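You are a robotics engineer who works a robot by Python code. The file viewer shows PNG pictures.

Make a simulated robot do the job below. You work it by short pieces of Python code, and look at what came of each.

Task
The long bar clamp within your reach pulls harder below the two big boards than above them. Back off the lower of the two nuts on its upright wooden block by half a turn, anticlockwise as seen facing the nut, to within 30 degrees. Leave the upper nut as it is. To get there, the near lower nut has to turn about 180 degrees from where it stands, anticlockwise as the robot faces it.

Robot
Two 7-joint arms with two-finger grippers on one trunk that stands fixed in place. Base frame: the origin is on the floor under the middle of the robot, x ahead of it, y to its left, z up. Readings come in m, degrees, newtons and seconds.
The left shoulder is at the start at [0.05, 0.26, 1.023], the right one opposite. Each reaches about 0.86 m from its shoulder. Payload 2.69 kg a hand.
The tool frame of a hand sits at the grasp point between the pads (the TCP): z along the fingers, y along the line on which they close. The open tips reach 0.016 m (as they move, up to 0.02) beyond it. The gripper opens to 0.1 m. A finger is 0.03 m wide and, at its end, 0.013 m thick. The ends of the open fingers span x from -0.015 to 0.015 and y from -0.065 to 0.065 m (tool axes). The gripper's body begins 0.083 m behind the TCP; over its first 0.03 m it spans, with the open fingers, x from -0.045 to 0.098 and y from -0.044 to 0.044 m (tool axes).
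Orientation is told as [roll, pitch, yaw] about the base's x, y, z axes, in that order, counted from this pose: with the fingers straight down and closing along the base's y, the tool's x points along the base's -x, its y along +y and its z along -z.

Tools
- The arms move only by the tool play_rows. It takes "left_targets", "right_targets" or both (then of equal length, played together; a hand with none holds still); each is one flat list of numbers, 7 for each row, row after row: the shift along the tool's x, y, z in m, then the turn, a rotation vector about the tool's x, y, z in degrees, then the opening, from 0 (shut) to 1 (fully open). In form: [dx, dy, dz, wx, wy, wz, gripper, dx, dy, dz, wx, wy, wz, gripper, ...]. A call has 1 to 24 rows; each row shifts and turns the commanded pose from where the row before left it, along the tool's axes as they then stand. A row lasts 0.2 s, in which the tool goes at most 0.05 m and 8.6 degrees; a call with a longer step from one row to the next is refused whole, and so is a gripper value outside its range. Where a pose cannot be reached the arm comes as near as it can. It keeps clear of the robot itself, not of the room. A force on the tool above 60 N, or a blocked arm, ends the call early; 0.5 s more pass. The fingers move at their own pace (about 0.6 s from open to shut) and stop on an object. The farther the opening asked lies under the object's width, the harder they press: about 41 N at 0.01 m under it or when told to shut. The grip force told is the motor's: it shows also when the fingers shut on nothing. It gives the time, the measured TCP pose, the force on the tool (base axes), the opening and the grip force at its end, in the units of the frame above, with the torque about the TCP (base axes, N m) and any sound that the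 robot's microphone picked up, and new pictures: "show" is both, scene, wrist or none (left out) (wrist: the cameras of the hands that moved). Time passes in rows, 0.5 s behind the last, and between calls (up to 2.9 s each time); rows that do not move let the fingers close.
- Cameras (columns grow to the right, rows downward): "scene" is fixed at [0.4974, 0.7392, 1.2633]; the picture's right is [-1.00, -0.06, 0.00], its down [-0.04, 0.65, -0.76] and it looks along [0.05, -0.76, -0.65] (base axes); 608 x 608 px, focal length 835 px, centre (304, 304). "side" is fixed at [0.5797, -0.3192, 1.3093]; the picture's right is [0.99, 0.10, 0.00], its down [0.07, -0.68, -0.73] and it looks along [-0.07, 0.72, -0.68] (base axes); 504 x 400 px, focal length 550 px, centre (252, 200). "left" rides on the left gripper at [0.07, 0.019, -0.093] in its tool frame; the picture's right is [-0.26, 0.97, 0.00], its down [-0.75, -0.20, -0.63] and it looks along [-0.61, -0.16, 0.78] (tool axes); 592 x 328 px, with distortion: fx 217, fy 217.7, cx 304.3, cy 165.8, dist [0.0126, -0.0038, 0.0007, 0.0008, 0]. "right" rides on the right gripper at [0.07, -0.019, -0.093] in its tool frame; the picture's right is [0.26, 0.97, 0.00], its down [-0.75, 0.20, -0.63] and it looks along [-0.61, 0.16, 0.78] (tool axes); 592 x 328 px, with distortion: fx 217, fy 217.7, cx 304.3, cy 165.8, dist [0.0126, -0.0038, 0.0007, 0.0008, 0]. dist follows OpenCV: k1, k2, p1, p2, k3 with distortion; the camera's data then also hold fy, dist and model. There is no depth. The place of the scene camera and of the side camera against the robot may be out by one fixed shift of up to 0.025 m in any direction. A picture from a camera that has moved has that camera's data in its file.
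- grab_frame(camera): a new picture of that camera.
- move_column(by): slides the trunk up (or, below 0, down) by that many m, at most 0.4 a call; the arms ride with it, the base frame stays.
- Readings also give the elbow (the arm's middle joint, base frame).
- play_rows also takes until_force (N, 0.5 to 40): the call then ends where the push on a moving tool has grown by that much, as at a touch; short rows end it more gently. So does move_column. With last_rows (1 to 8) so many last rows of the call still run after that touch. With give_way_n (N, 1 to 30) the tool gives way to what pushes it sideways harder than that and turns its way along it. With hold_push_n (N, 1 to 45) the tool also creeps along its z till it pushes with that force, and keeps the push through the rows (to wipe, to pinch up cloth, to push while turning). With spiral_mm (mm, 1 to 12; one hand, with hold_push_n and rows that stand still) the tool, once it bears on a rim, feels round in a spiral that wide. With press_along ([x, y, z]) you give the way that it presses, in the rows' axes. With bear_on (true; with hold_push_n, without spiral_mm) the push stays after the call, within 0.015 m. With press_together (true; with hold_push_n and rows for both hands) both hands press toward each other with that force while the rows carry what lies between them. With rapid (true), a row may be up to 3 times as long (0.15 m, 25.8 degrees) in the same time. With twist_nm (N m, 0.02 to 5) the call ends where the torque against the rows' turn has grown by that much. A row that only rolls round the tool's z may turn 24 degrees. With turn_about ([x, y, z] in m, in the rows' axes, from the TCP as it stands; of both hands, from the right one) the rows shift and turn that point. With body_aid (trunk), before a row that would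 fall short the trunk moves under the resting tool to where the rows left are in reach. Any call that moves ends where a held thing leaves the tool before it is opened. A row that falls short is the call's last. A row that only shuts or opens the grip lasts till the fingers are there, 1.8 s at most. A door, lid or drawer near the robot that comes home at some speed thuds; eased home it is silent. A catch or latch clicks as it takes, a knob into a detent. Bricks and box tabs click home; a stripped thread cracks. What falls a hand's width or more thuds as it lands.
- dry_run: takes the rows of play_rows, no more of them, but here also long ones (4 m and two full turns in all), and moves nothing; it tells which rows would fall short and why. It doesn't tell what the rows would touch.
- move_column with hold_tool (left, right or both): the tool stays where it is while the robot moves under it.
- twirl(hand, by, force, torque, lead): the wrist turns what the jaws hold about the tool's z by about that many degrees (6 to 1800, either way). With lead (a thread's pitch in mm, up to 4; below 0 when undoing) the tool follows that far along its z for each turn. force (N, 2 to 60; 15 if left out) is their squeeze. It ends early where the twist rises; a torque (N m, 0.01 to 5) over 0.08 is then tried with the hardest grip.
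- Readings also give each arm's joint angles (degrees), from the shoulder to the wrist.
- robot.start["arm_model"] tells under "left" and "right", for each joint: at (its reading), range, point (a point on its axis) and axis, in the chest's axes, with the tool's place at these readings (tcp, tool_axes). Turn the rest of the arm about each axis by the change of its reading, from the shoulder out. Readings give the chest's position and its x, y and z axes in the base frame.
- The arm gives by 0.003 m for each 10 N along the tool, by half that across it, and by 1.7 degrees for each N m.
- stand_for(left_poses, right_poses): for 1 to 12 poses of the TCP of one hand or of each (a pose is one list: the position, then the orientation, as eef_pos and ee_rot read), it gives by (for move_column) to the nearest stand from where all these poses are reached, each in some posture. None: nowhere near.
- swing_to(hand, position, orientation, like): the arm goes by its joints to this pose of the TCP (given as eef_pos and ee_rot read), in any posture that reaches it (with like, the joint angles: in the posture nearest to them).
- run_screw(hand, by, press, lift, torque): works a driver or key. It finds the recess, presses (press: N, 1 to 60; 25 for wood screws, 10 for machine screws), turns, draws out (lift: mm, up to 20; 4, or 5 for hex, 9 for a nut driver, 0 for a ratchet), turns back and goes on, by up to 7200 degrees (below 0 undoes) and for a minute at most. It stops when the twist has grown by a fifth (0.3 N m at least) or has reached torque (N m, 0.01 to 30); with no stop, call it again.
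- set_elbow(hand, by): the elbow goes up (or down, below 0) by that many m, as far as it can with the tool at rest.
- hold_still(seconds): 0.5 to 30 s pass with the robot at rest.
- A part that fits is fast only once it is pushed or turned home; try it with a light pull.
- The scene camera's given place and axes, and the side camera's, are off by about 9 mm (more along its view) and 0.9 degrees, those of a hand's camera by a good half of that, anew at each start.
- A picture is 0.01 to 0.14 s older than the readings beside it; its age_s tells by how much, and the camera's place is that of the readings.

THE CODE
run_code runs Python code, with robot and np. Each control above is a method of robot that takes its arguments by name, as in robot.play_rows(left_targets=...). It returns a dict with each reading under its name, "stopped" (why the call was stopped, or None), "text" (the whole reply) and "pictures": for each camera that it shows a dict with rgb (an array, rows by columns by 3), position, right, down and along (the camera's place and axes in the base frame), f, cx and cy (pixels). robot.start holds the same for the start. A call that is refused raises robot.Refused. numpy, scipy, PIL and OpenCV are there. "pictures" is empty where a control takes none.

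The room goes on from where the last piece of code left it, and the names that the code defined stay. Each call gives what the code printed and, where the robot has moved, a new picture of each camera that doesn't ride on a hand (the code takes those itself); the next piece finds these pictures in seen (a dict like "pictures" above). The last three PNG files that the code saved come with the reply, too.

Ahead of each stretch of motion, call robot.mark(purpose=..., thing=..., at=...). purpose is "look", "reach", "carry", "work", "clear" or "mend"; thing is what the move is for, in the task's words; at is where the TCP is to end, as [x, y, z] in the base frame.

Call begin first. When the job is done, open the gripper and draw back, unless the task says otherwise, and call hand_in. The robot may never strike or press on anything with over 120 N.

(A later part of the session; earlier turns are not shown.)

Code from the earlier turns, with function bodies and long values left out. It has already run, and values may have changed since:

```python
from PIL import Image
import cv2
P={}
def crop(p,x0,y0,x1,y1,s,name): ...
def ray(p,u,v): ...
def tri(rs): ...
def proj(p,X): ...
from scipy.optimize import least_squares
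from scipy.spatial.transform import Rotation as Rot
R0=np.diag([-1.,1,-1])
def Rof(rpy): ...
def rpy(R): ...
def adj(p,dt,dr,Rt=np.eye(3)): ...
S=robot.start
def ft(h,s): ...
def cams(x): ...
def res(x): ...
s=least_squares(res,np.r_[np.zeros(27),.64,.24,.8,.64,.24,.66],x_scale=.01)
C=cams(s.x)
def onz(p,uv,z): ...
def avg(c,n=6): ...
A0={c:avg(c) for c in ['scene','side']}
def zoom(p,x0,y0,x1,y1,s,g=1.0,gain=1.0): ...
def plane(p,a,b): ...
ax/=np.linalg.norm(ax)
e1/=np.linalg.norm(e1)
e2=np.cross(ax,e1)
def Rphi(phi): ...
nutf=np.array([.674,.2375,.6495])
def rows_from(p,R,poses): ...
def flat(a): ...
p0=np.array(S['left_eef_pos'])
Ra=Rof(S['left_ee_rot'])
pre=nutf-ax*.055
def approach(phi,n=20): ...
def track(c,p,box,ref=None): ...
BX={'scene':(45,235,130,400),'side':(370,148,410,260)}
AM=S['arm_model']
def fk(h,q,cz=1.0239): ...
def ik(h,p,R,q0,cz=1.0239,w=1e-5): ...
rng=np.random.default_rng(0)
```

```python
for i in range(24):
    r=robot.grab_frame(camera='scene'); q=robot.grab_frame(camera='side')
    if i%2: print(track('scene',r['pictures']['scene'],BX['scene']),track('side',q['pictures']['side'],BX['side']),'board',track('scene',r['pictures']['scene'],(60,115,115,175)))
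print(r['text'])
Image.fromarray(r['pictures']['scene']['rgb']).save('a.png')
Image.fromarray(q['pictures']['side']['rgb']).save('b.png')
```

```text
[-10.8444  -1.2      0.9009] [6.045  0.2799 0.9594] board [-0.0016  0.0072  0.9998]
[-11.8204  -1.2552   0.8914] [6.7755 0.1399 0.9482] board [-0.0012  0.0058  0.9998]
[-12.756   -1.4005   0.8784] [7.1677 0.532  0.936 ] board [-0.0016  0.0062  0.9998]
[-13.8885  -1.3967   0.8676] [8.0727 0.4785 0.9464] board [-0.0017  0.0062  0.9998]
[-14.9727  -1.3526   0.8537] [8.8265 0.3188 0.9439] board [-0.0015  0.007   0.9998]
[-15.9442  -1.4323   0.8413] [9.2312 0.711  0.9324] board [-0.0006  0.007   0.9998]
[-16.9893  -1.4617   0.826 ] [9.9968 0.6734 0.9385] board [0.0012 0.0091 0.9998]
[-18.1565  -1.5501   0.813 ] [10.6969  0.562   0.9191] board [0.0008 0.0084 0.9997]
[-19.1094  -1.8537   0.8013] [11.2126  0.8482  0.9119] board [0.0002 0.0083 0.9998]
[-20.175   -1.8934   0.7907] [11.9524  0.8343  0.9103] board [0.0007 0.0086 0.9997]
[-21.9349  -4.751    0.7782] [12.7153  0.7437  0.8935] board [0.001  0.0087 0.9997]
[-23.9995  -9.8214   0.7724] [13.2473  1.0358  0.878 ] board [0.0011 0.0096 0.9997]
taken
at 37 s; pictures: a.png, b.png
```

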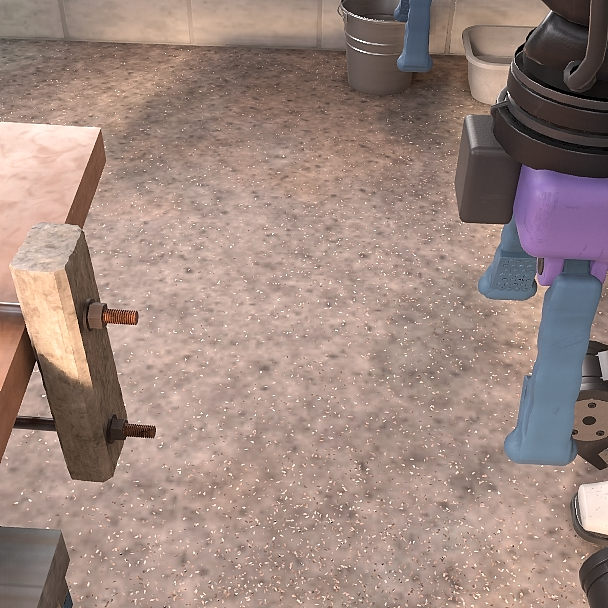

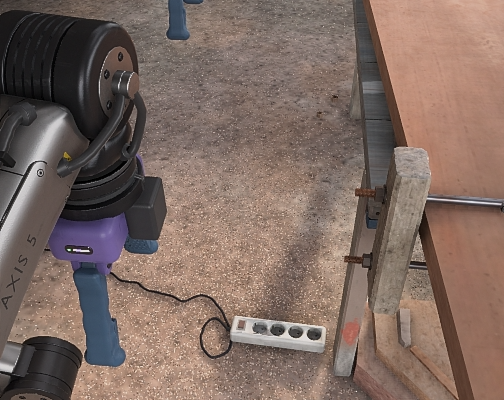

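```python
q0=np.array(AM['left']['at'])
pre=nutf+ax*(.024-.06)
for like in ([28,26,-52,68,100,35,-75],[16,13,-24,70,79,19,-79],[38,32,-74,70,115,47,-73]):
    q1,e=ik('left',pre,Rphi(20),np.array(like,float)); print(q1.round(0),e)
    for t in np.linspace(0,1,9):
        a,B,pp=fk('left',q0+(q1-q0)*t); print('  ',a,B[:,2],pp[3])
TB={'scene':(146,424,180,442),'side':(329,252,350,264)}
for i in range(5):
    r=robot.grab_frame(camera='scene'); q=robot.grab_frame(camera='side')
    if i==0: ref={'scene':r['pictures']['scene'],'side':q['pictures']['side']}
    print(track('scene',r['pictures']['scene'],(20,235,90,400),ref['scene']),track('side',q['pictures']['side'],(390,150,425,260),ref['side']))
Image.fromarray(r['pictures']['scene']['rgb']).save('a.png')
Image.fromarray(q['pictures']['side']['rgb']).save('b.png')
```

```text
[ 23.  29. -51.  76. 104.  37. -81.] 1.0981449569727501e-06
   [0.4095 0.4242 0.9494] [ 0.0004  0.0004 -1.    ] [0.1165 0.5544 1.1588]
   [0.4492 0.4542 0.9106] [ 0.2347 -0.2254 -0.9456] [0.09   0.578  1.1049]
   [0.4875 0.4802 0.8675] [ 0.4682 -0.3512 -0.8108] [0.0732 0.5891 1.0444]
   [0.5225 0.4951 0.818 ] [ 0.6652 -0.3813 -0.6419] [0.0674 0.5873 0.981 ]
   [0.5544 0.4909 0.764 ] [ 0.8105 -0.3409 -0.4764] [0.073  0.5726 0.9189]
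   [0.5835 0.4621 0.7121] [ 0.9056 -0.262  -0.3335] [0.0892 0.5456 0.8622]
   [0.6089 0.4074 0.6706] [ 0.9614 -0.1723 -0.2145] [0.1142 0.5076 0.8144]
   [0.6284 0.3304 0.648 ] [ 0.9902 -0.0891 -0.1076] [0.1451 0.4601 0.7785]
   [0.638  0.2382 0.6494] [ 0.9998 -0.02    0.003 ] [0.1787 0.4051 0.7562]
[ 11.  13. -22.  76.  81.  18. -83.] 1.2485274602861267e-06
   [0.4095 0.4242 0.9494] [ 0.0004  0.0004 -1.    ] [0.1165 0.5544 1.1588]
   [0.4494 0.4593 0.9142] [ 0.2432 -0.2048 -0.9481] [0.0892 0.5805 1.0949]
   [0.4854 0.4901 0.8722] [ 0.4741 -0.3203 -0.8201] [0.0698 0.59   1.0242]
   [0.5169 0.5087 0.8217] [ 0.6659 -0.3522 -0.6577] [0.0598 0.5824 0.9513]
   [0.5453 0.5068 0.7657] [ 0.808  -0.3219 -0.4934] [0.0597 0.558  0.881 ]
   [0.5724 0.4784 0.711 ] [ 0.9031 -0.2554 -0.3452] [0.0689 0.5181 0.8182]
   [0.5983 0.4217 0.6672] [ 0.9603 -0.1749 -0.2173] [0.0857 0.4648 0.7668]
   [0.6215 0.3394 0.6442] [ 0.99   -0.0945 -0.1043] [0.1074 0.4008 0.7304]
   [0.638  0.2382 0.6494] [ 0.9998 -0.02    0.003 ] [0.1309 0.3296 0.711 ]
[ 36.  34. -74.  76. 115.  49. -75.] 3.9002122608916276e-07
   [0.4095 0.4242 0.9494] [ 0.0004  0.0004 -1.    ] [0.1165 0.5544 1.1588]
   [0.4486 0.454  0.9077] [ 0.2351 -0.2372 -0.9426] [0.0887 0.5771 1.1089]
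   [0.4876 0.4789 0.8619] [ 0.4739 -0.3643 -0.8017] [0.0727 0.5886 1.0517]
   [0.5242 0.4915 0.8098] [ 0.6735 -0.3858 -0.6305] [0.0703 0.5884 0.9917]
   [0.5577 0.4838 0.7539] [ 0.8166 -0.3332 -0.4714] [0.0816 0.5765 0.9336]
   [0.5878 0.4512 0.7017] [ 0.9072 -0.2453 -0.3417] [0.1053 0.5534 0.882 ]
   [0.613  0.3946 0.6624] [ 0.96   -0.1533 -0.2345] [0.1389 0.5204 0.8406]
   [0.6308 0.3206 0.6437] [ 0.9889 -0.0755 -0.1279] [0.1788 0.4789 0.8122]
   [0.638  0.2382 0.6494] [ 0.9998 -0.02    0.003 ] [0.221  0.4306 0.7982]
[-0.0013  0.0012  1.    ] [ 0.009  -0.0045  1.    ]
[-0.5507 -0.4657  0.9698] [0.2797 0.2174 0.9605]
[-0.9771  0.154   0.9836] [0.4206 0.2641 0.9416]
[-0.9155  0.0005  0.9857] [0.3161 0.2387 0.9547]
[-0.9156  0.0004  0.9857] [0.3158 0.2386 0.9547]
at 41 s; pictures: a.png, b.png
```

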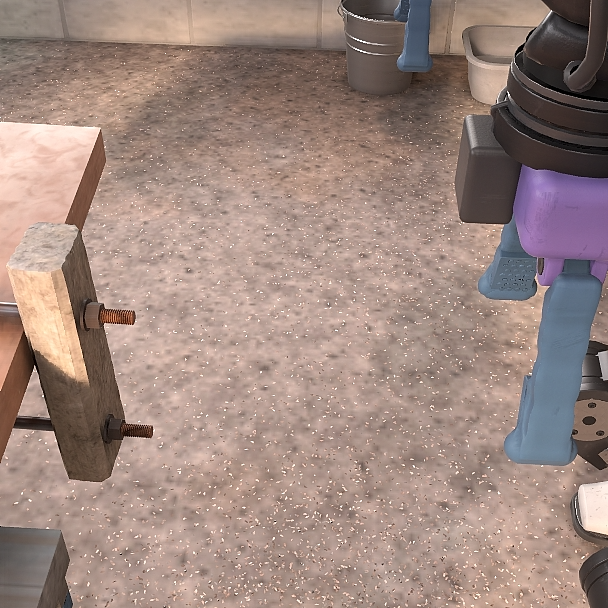

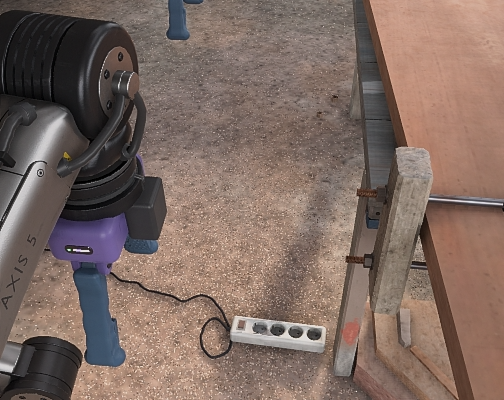

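```python
A1={c:avg(c,3) for c in ['scene','side']}
print(track('scene',A1['scene'],(20,235,90,400),ref['scene']))
Image.fromarray(zoom(A1['scene'],98,408,162,452,18,.8,1.5)).save('a.png')
Image.fromarray(zoom(A1['side'],340,246,380,276,28,.8,1.5)).save('b.png')
L1=avg('left',2)
Image.fromarray(zoom(L1,220,165,290,265,12,.8,1.3)).save('c.png')
```

```text
[-0.9156 -0.0002  0.9858]
at 41 s; pictures: a.png, b.png, c.png
```

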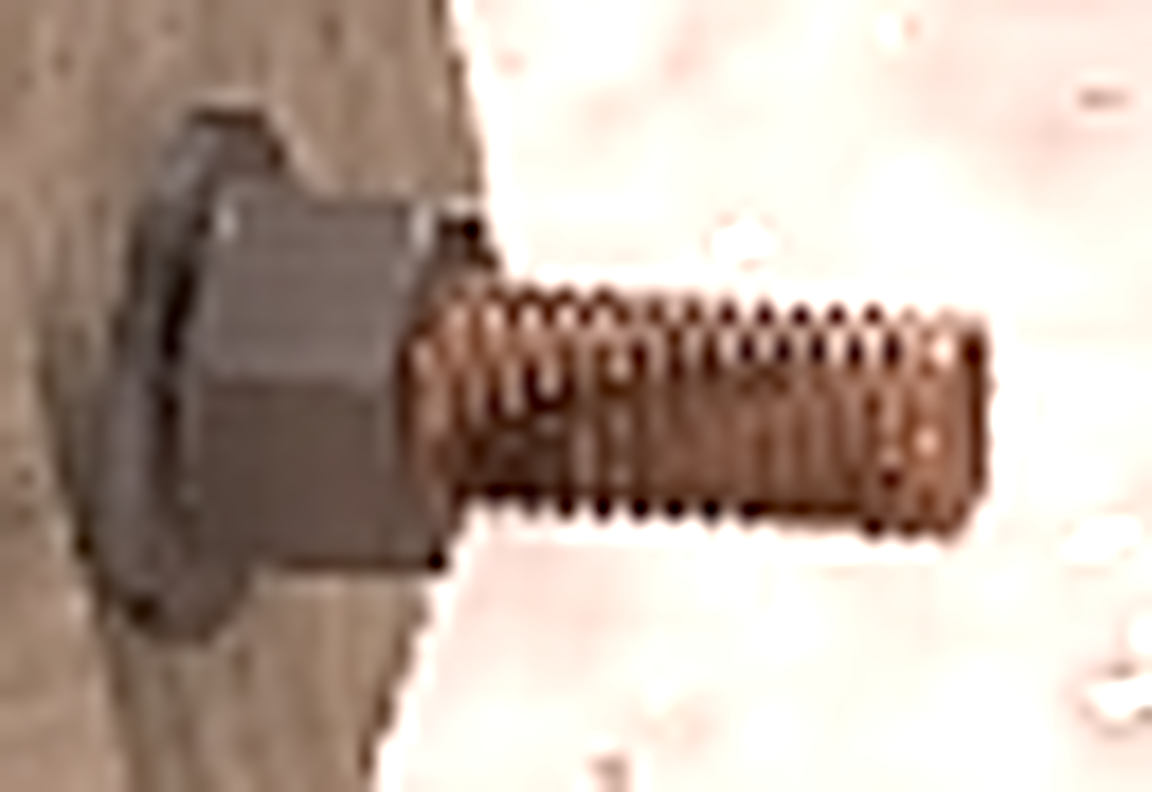

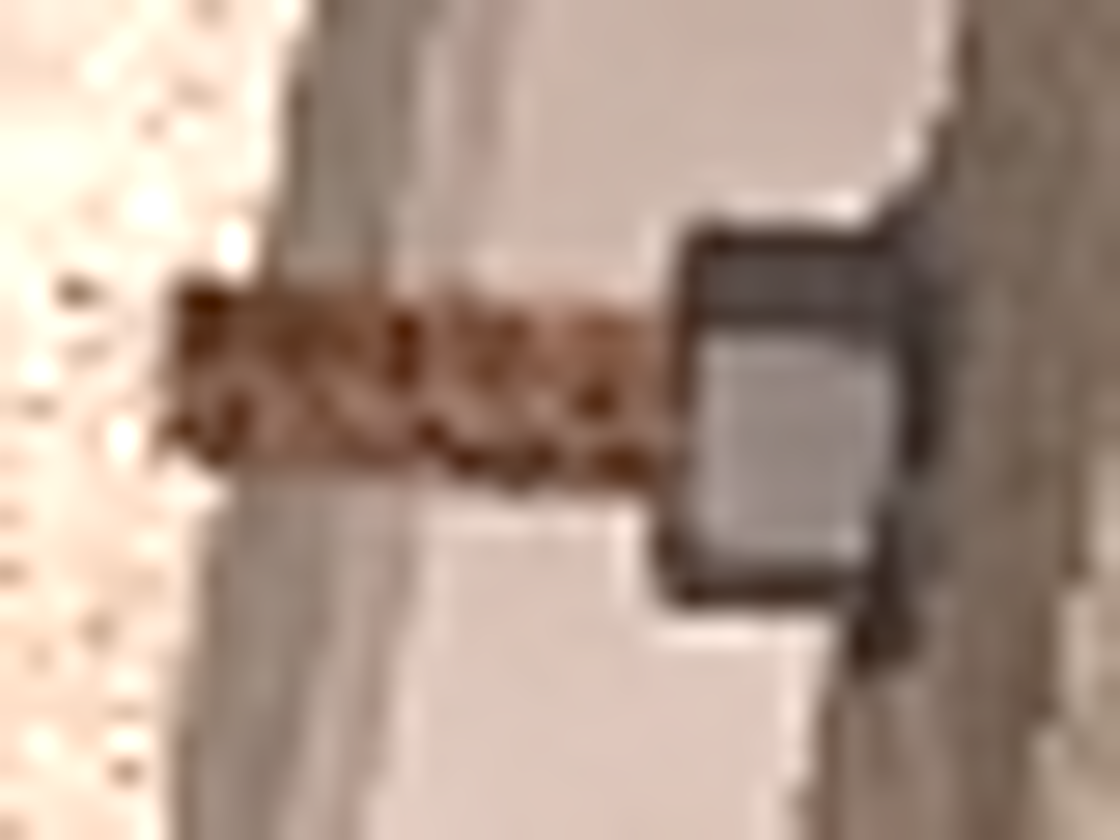

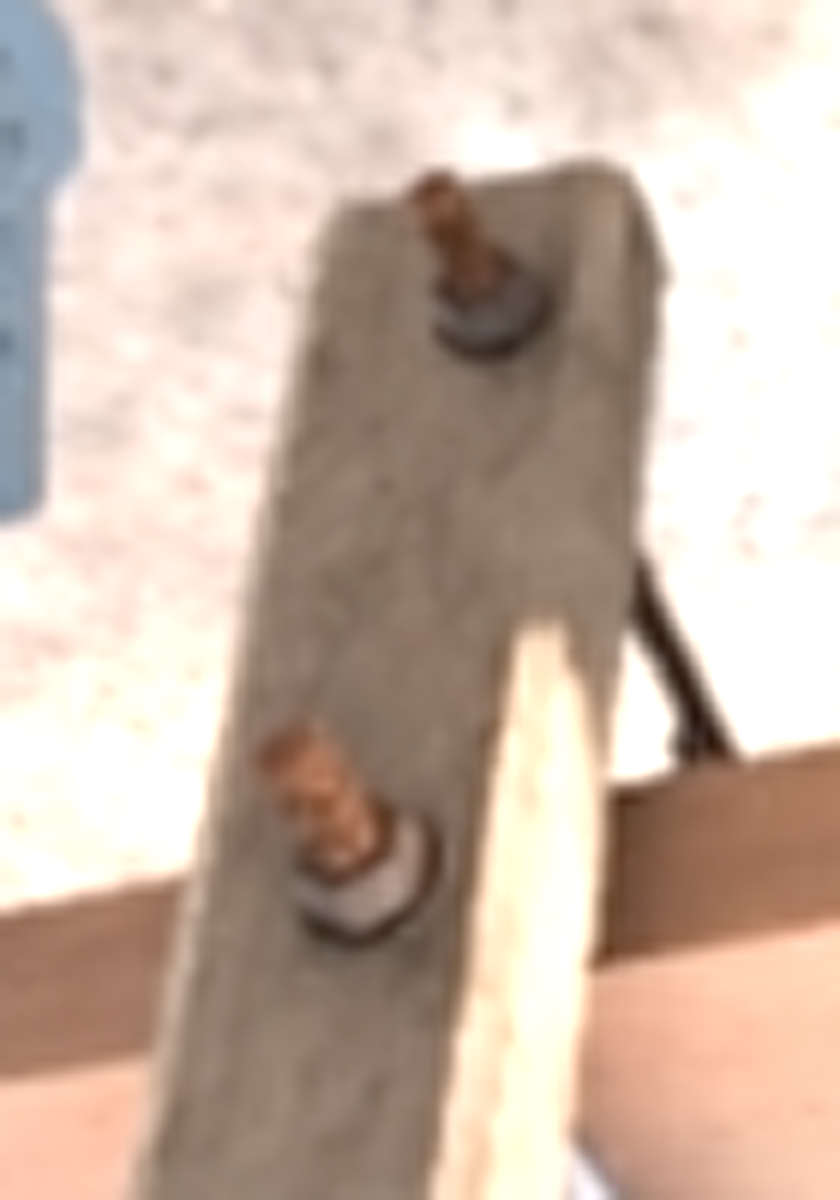

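```python
tip,e=tri([ray(C['scene'],151.6,431.8),ray(C['side'],346.1,259.3)]); print(tip,e)
nutf,e=tri([ray(C['scene'],122.7,429.8),ray(C['side'],363.9,260.7)]); print(nutf,e)
assert abs(nutf[0]-.697)<.004 and abs(nutf[1]-.237)<.003 and abs(nutf[2]-.65)<.003
pre=nutf-ax*.065
q1,e=ik('left',pre,Rphi(20),np.array([28,29,-55,74,105,38,-80.]))
robot.mark(purpose='reach',thing='lower nut',at=flat(pre))
r=robot.swing_to(hand='left',position=flat(pre),orientation=flat(rpy(Rphi(20))),like=flat(q1))
print(pre,rpy(Rphi(20))); print(r['text'])
r2=r
L2=avg('left',2)
Image.fromarray(zoom(L2,0,0,592,328,2,.9,1.1)).save('a.png')
```

```text
[0.6697 0.2376 0.6491] [0.0007, 0.0007]
[0.6966 0.2372 0.6496] [0.0007, 0.0007]
[0.6316 0.2385 0.6494] [ 90.5025 -69.9993 -91.6179]
time: 44.6
left_eef_pos: [0.633, 0.2383, 0.6489]
left_ee_rot: [91.2, -69.8, -92.1]
left_contact_force: [-0.6, -0.2, -0.2]
left_ft_torque: [-0.03, -0.02, -0.02]
left_opening: 0.0998
left_grasp_force: 0.0
left_joint angles: [23.1, 29.7, -52.6, 77.4, 104.9, 39.0, -81.7]
left_elbow: [0.1742, 0.4085, 0.7585]
right_eef_pos: [0.4422, -0.0466, 0.9175]
right_ee_rot: [0.0, 0.0, 0.0]
right_contact_force: [-0.1, -0.3, -0.6]
right_ft_torque: [0.02, 0.02, 0.04]
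right_opening: 0.1003
right_grasp_force: 0.1
right_joint angles: [84.5, 16.0, -66.2, 97.6, 87.4, -112.7, 80.0]
right_elbow: [0.3724, -0.3326, 1.0016]
trunk travel left (down, up): [-0.081, 0.241]
chest position: [0.0003, -0.0002, 1.0234]
chest axes: [[1.0, 0.0, 0.0], [0.0, 1.0, 0.0001], [0.0, -0.0001, 1.0]]
at 46 s; pictures: scene, side, a.png
```

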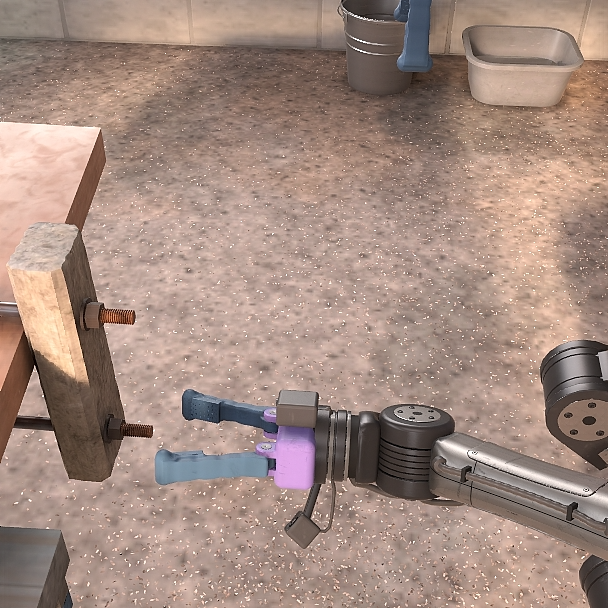

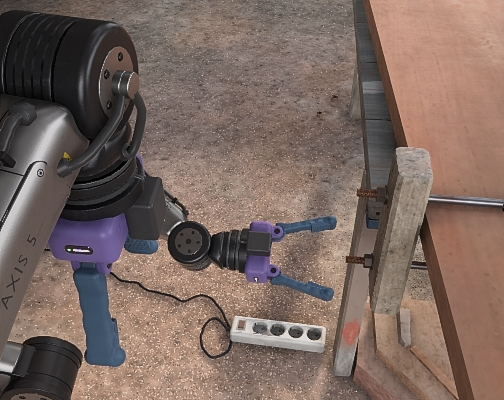

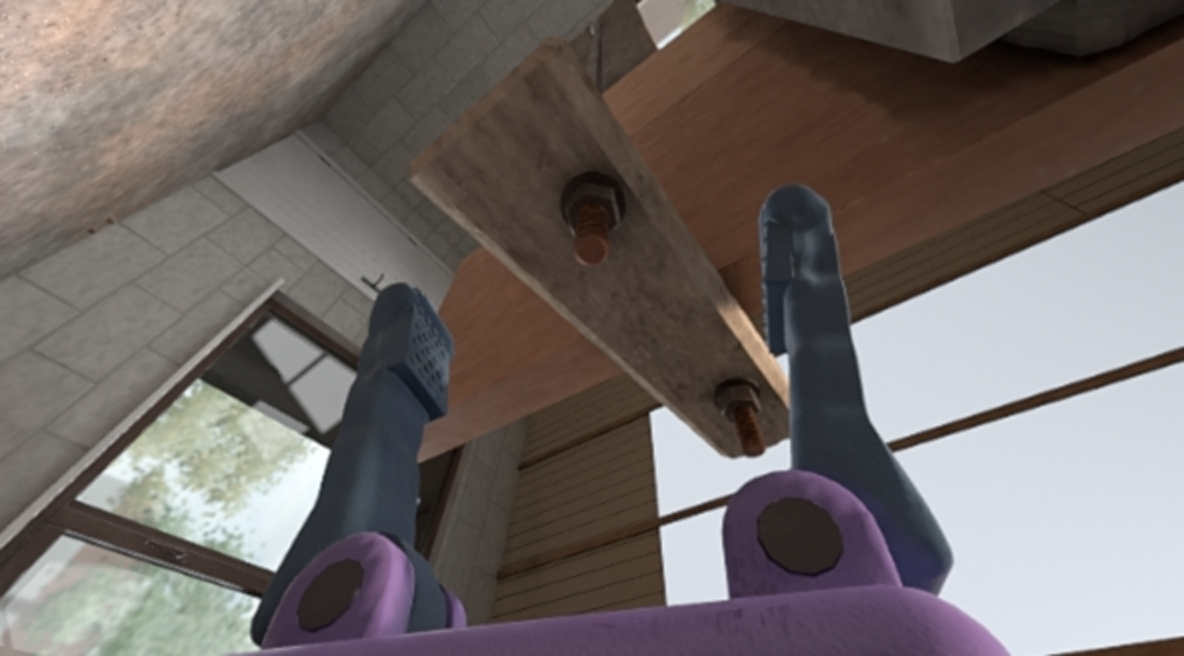

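```python
A2={c:avg(c,3) for c in ['scene','side']}
print(track('scene',A2['scene'],(20,235,90,400),ref['scene']))
p2=np.array(r2['left_eef_pos']); R2=Rof(r2['left_ee_rot'])
print(R2.T@(L2['position']-p2), R0.T@(P['left']['position']-p0), R0.T@(L1['position']-p0))
def mark(im,cam,Xs,x0,y0,s,col=(0,255,0)):
    for X in Xs:
        u,v=(proj(cam,X)-[x0,y0])*s; cv2.drawMarker(im,(int(round(u)),int(round(v))),col,cv2.MARKER_CROSS,14,1)
    return im
Xs=[p2+R2@[x,s_*.058,.009] for s_ in (-1,1) for x in (-.008,0,.008)]+[tip,nutf]
Image.fromarray(mark(zoom(A2['scene'],95,380,225,495,9,.8,1.2),C['scene'],Xs,95,380,9)).save('a.png')
Image.fromarray(mark(zoom(A2['side'],295,208,385,308,11,.8,1.2),C['side'],Xs,295,208,11)).save('b.png')
CL=adj(L2,s.x[15:18],s.x[18:21],R2)
im=mark(zoom(L2,265,75,330,140,16,.8,2),CL,[tip,nutf],265,75,16)
Image.fromarray(mark(im,L2,[tip,nutf],265,75,16,(255,0,0))).save('c.png')
```

```text
[-0.8846 -0.2308  0.9818]
[ 0.0697  0.0186 -0.0941] [ 0.0715  0.0192 -0.0931] [ 0.0715  0.0192 -0.0931]
at 47 s; pictures: a.png, b.png, c.png
```

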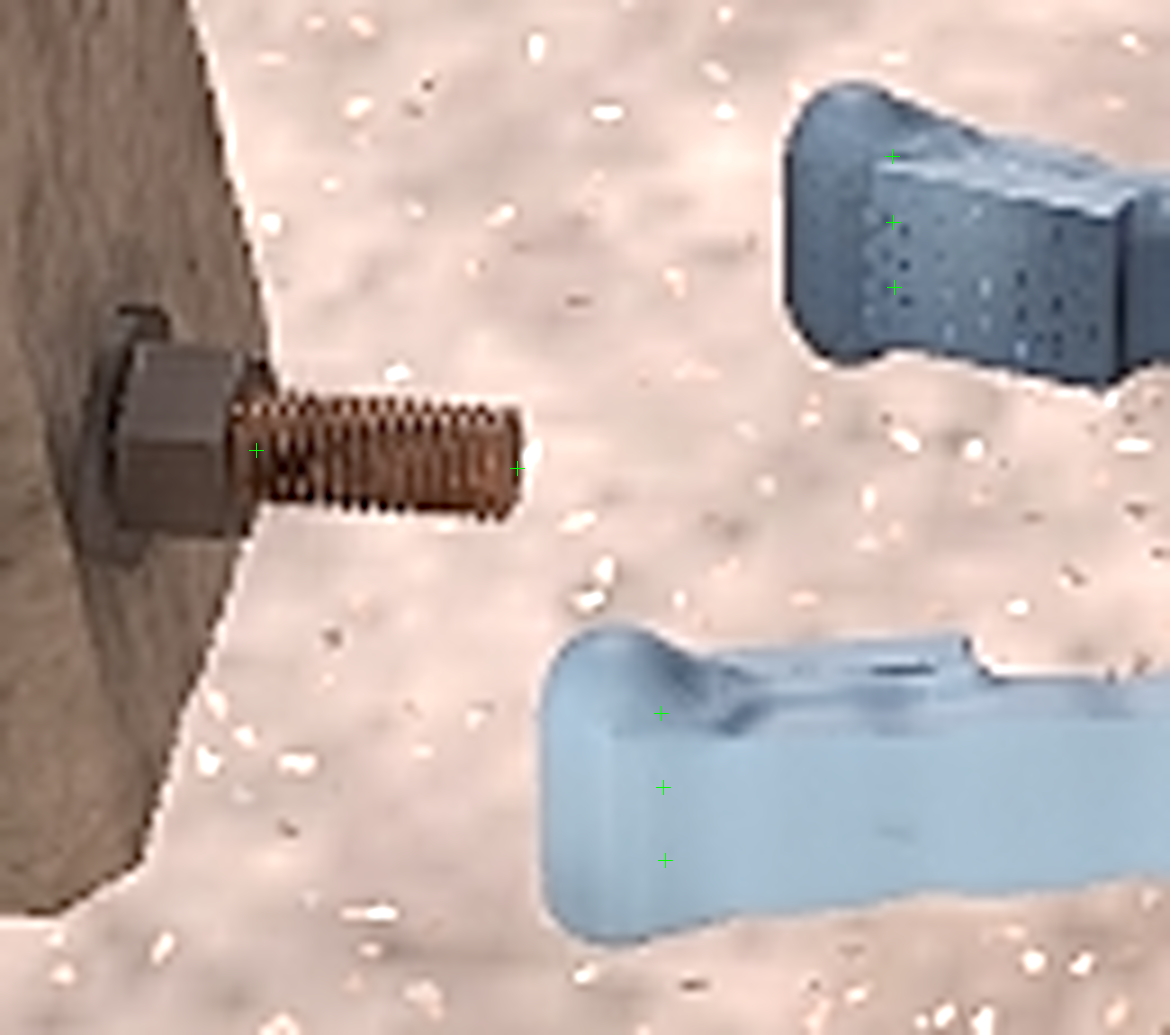

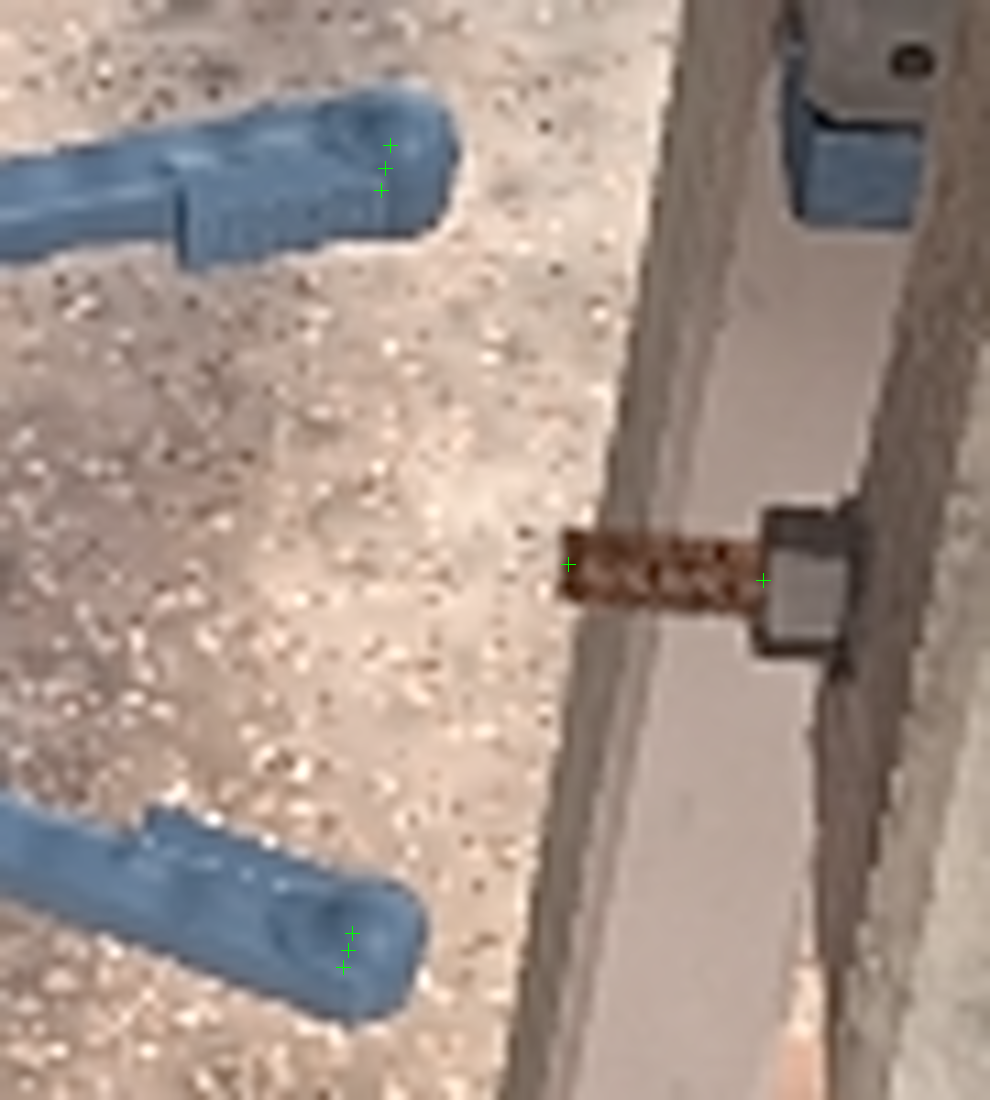

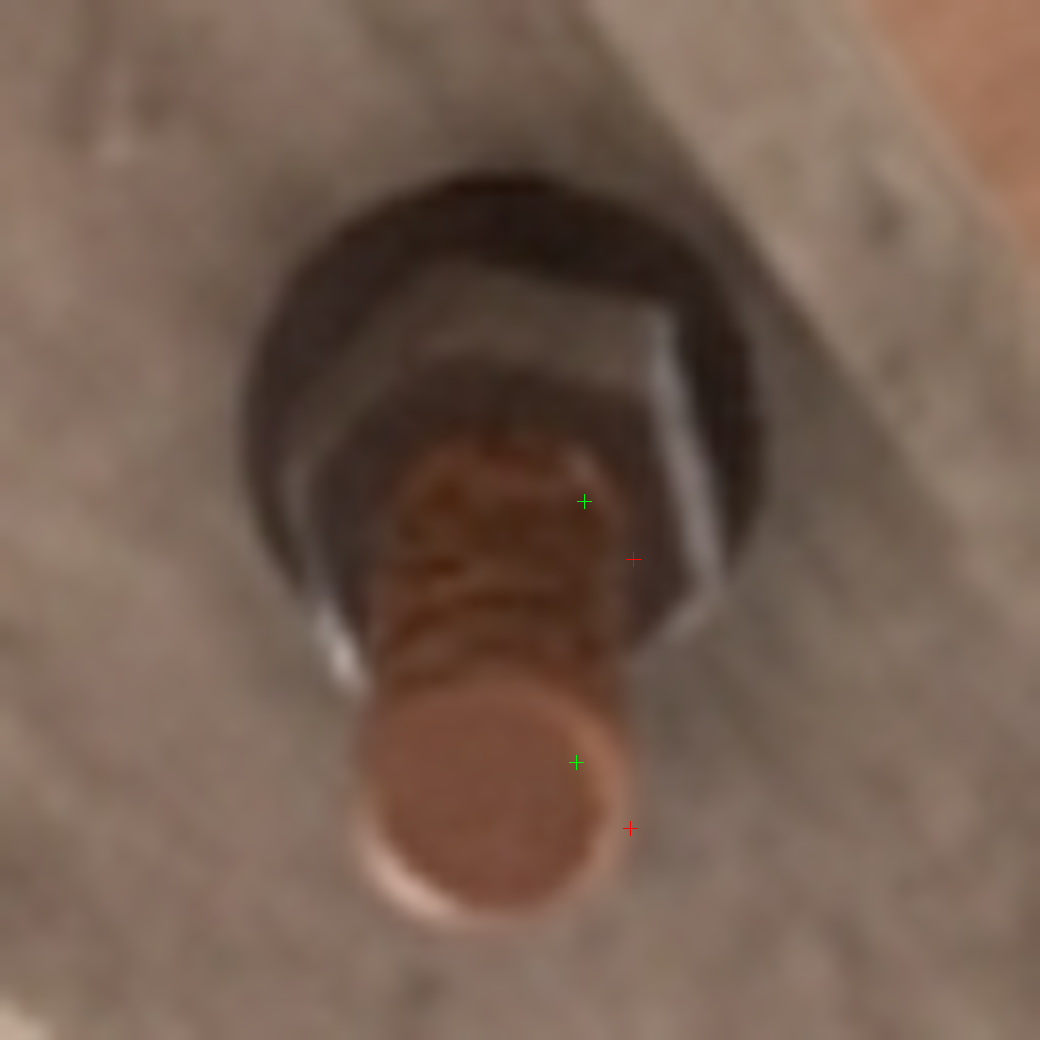

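```python
fa,e=tri([ray(C['scene'],189.2,404.9),ray(C['side'],328.3,294.4)]); print(R2.T@(fa-p2),e)
fb,e=tri([ray(C['scene'],163,467.4),ray(C['side'],331.3,222.6)]); print(R2.T@(fb-p2),e)
off=(fa+fb)/2-(p2+R2@[0,0,.009]); print('off',off)
print('nut in tool',R2.T@(nutf-off-p2),'tip',R2.T@(tip-off-p2))
Xs=[p2+R2@[x,s_*.058,.009] for s_ in (-1,1) for x in (-.008,0,.008)]
a=mark(zoom(L2,170,130,240,220,10,.8,2),L2,Xs,170,130,10); b=mark(zoom(L2,362,85,432,175,10,.8,2),L2,Xs,362,85,10)
Image.fromarray(np.hstack([a,b])).save('a.png')
print([R2.T@L2[k] for k in ['right','down','along']],[R0.T@L1[k] for k in ['right','down','along']])
rows=[[0,0,.01,0,0,0,.4]]*5+[[0,0,0,0,0,-12,0]]*16
print(robot.dry_run(left_targets=flat(rows))['text'])
```

```text
[ 0.0005 -0.0575  0.0127] [0.0011, 0.0011]
[-0.0004  0.0593  0.0123] [0.0013, 0.0013]
off [0.0035 0.0008 0.0003]
nut in tool [-0.0003 -0.0009  0.0601] tip [-0.     -0.0009  0.0333]
[array([-0.2561,  0.9666,  0.0015]), array([-0.7513, -0.1982, -0.6296]), array([-0.6083, -0.1624,  0.7769])] [array([-0.256 ,  0.9666, -0.0005]), array([-0.7503, -0.199 , -0.6304]), array([-0.6095, -0.161 ,  0.7763])]
every row is in reach
at 47 s; pictures: scene, side, a.png
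```

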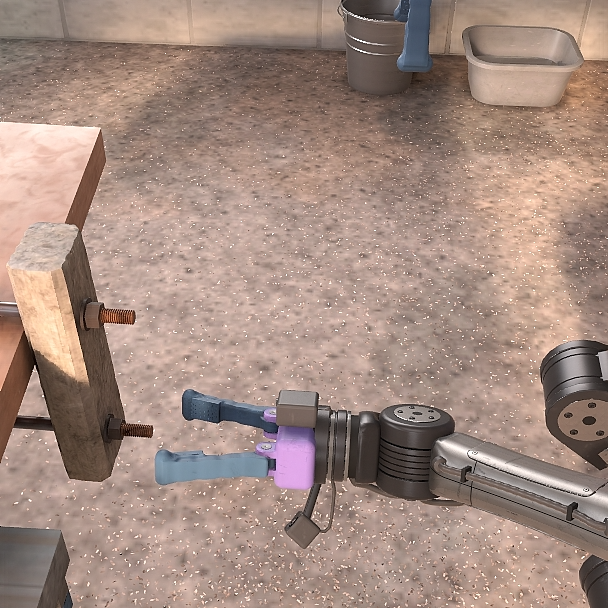

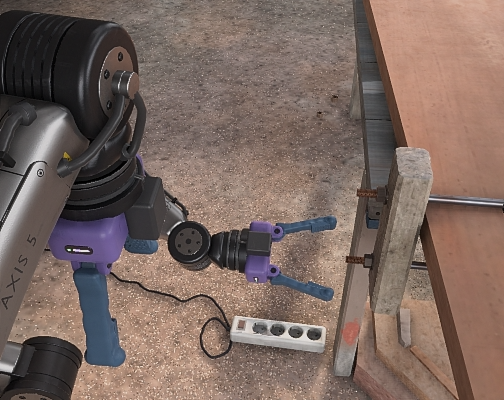

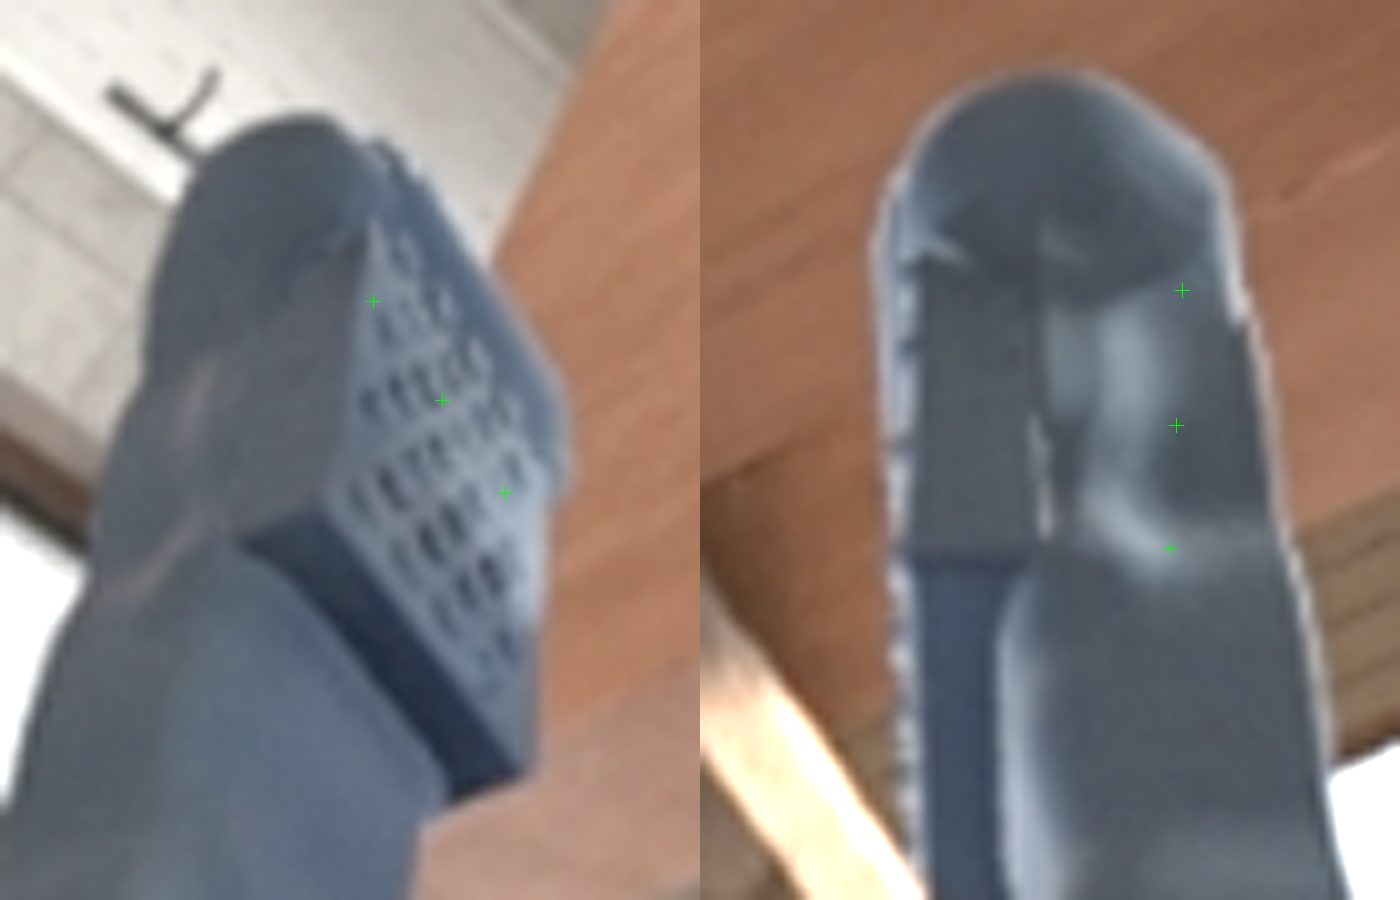

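```python
d=np.array([-.0003,-.0009,.049])
w=np.array([1,2,2,2,2,1.5,1]); w=w/w.sum(); g=[.85,.7,.55,.42,.34,.3,.3]
robot.mark(purpose='reach',thing='lower nut',at=flat(p2+R2@d))
r=robot.play_rows(left_targets=flat([list(d*a)+[0,0,0,b] for a,b in zip(w,g)]),until_force=5)
def rep(r):
    print(r['stopped'],{k[5:]:r[k] for k in r if k.startswith('left')},[ (k,r[k]) for k in r if not k.startswith(('left','right','chest','trunk')) and k not in('text','pictures','stopped')])
    R=Rof(r['left_ee_rot']); print('phi',np.degrees(np.arctan2(R[:,1]@e2,R[:,1]@e1)),'z',R[:,2])
rep(r); r3=r
def look():
    A={c:avg(c,2) for c in ['scene','side','left']}
    print('block',track('scene',A['scene'],(20,235,90,400),ref['scene']))
    Image.fromarray(zoom(A['scene'],90,390,200,475,10,.8,1.2)).save('a.png')
    Image.fromarray(zoom(A['side'],320,232,390,290,15,.8,1.2)).save('b.png')
    Image.fromarray(zoom(A['left'],240,90,360,210,9,.8,1.8)).save('c.png')
    return A
A3=look()
```

```text
None {'eef_pos': [0.6798, 0.2356, 0.6502], 'ee_rot': [90.0, -69.9, -90.9], 'contact_force': [0.5, -0.8, -0.1], 'ft_torque': [-0.01, 0.0, 0.04], 'opening': 0.0304, 'grasp_force': 0.1, 'joint angles': [29.7, 24.8, -52.5, 66.4, 102.6, 34.5, -77.7], 'elbow': [0.2133, 0.3855, 0.7645], "joints allow a turn about the tool's z of": [100.0, -250.0]} [('time', 49.4)]
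phi 20.100737010930942 z [ 0.9999 -0.0157  0.    ]
block [-0.9163 -0.6567  0.9786]
at 50 s; pictures: scene, side, a.png, b.png, c.png
```

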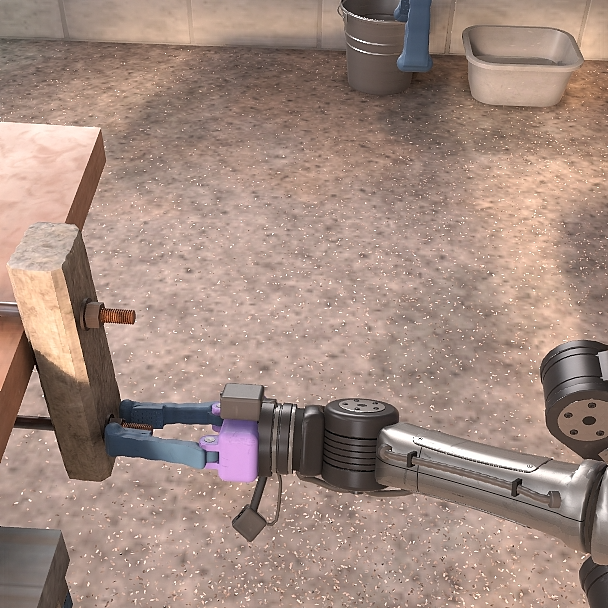

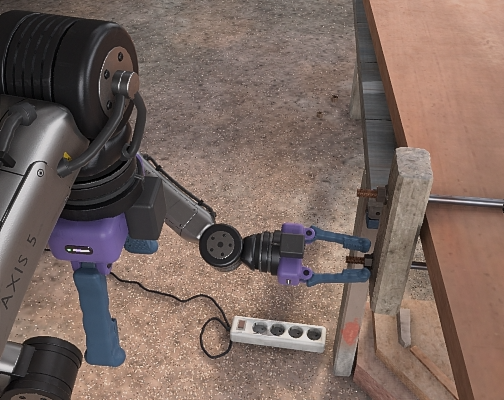

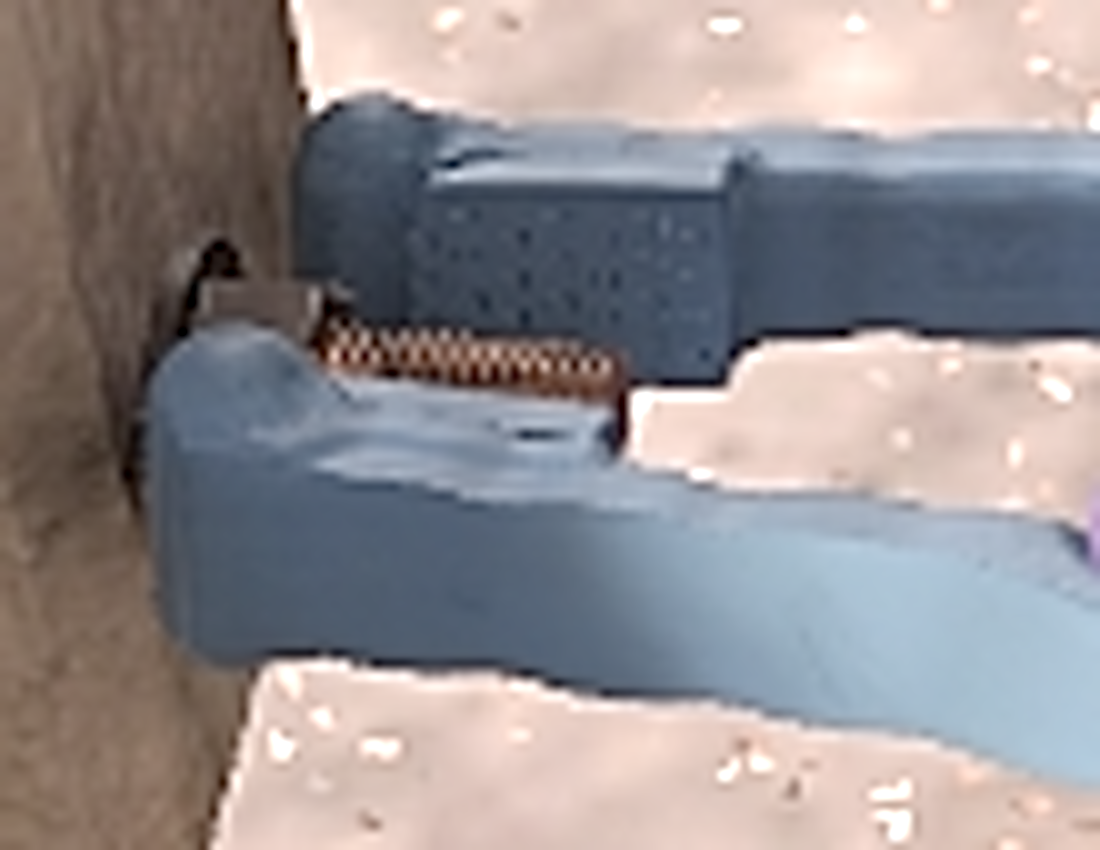

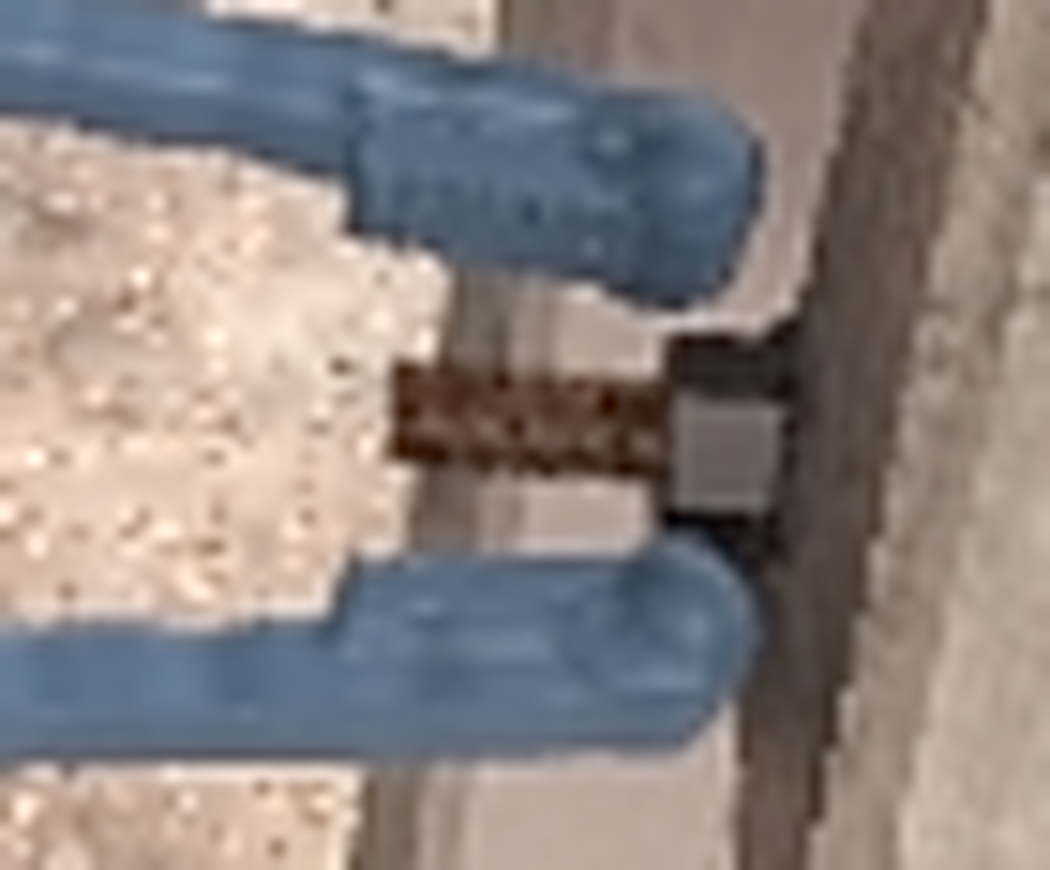

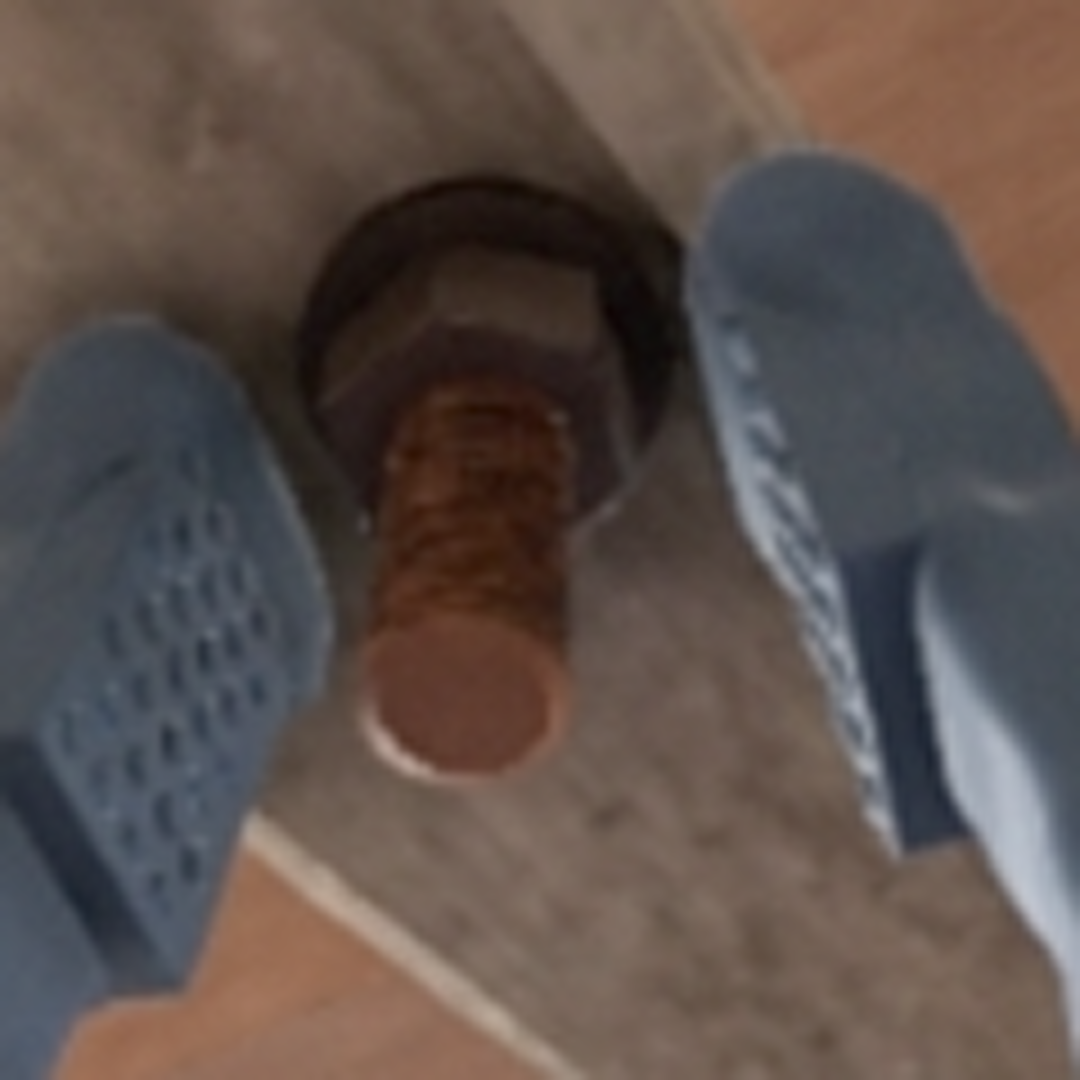

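```python
p3=np.array(r3['left_eef_pos']); R3=Rof(r3['left_ee_rot'])
fa,e=tri([ray(C['scene'],126.5,415.8),ray(C['side'],320+680/15,232+642/15)]); print(fa,e)
fb,e=tri([ray(C['scene'],112.2,439.5),ray(C['side'],320+685/15,232+199/15)]); print(fb,e)
m=(fa+fb)/2; print('nut front from tips',nutf-m,R3.T@(nutf-m),'tips in tool',R3.T@(m-p3))
print(R3.T@(A3['left']['position']-p3), A3['left']['position']-L2['position'])
# hand camera: calibrate its shift from the fingertip ends, then place the stud end by its size
Lc=dict(L2); Lc['position']=np.array([.07,.019,-.093])
for k in ['right','down','along']: Lc[k]=R2.T@L2[k]
ob=[([.008,-.058,.009],(170+29.5,130+25)),([.008,.058,.009],(362+35,85+22.5)),([.008,-.0225,.0125],(240+130/9,90+420/9)),([.008,.0225,.0125],(240+810/9,90+268/9))]
def f(x): 
    c=adj(Lc,x[:3],x[3:]); return np.r_[np.concatenate([proj(c,X)-uv for X,uv in ob]),x[:3]/.004,x[3:]/.007]
h=least_squares(f,np.zeros(6),x_scale=.01); print(h.x,h.fun)
Lk=adj(Lc,h.x[:3],h.x[3:])
print('before',onz(Lk,(265+492/16,75+800/16),.0333),onz(Lk,(265+505/16,75+535/16),.0601))
print('now',onz(Lk,(240+464/9,90+697/9),.0333-.047),onz(Lk,(240+482/9,90+448/9),.0601-.047))
```

```text
[0.6986 0.2148 0.6435] [0.0008, 0.0008]
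[0.6992 0.2587 0.6611] [0.0012, 0.0012]
nut front from tips [-0.0023  0.0004 -0.0028] [ 0.0027 -0.0006 -0.0023] tips in tool [-0.0015  0.0021  0.0191]
[ 0.0688  0.0193 -0.0919] [ 0.0486 -0.0026  0.003 ]
[-0.0033  0.0043 -0.005  -0.0028 -0.0024  0.0001] [-0.1944 -1.085   0.4627 -0.3131  0.3715  1.2355 -0.498   0.3399 -0.8231
  1.0654 -1.2398 -0.399  -0.3389  0.02  ]
before [-0.0007 -0.0004  0.0333] [-0.001  -0.0006  0.0601]
now [ 0.0011 -0.0006 -0.0137] [ 0.0005 -0.0008  0.0131]
at 50 s; pictures: none, as the robot has not moved
```

```python
d=np.array([.0017,-.0006,.0015])
robot.mark(purpose='reach',thing='lower nut',at=flat(p3+R3@d))
r=robot.play_rows(left_targets=flat([list(d)+[0,0,0,.26],[0,0,0,0,0,0,.2],[0,0,0,0,0,0,0],[0,0,0,0,0,0,0],[0,0,0,0,0,0,0]]))
rep(r); r4=r; A4=look()
```

```text
None {'eef_pos': [0.6831, 0.2369, 0.6486], 'ee_rot': [89.7, -69.9, -90.7], 'contact_force': [-2.7, -0.1, -0.2], 'mean force': [1.18, 0.15, 0.4], 'ft_torque': [0.01, -0.11, 0.09], 'opening': 0.0185, 'grasp_force': 40.6, 'joint angles': [30.0, 24.3, -52.7, 65.2, 101.7, 34.5, -76.6], 'elbow': [0.2156, 0.3838, 0.7628], "joints allow a turn about the tool's z of": [100.0, -250.0]} [('time', 51.3)]
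phi 20.100008441861707 z [ 0.9999 -0.0171 -0.0018]
block [-0.9203 -0.8285  0.9814]
at 54 s; pictures: scene, side, a.png, b.png, c.png
```

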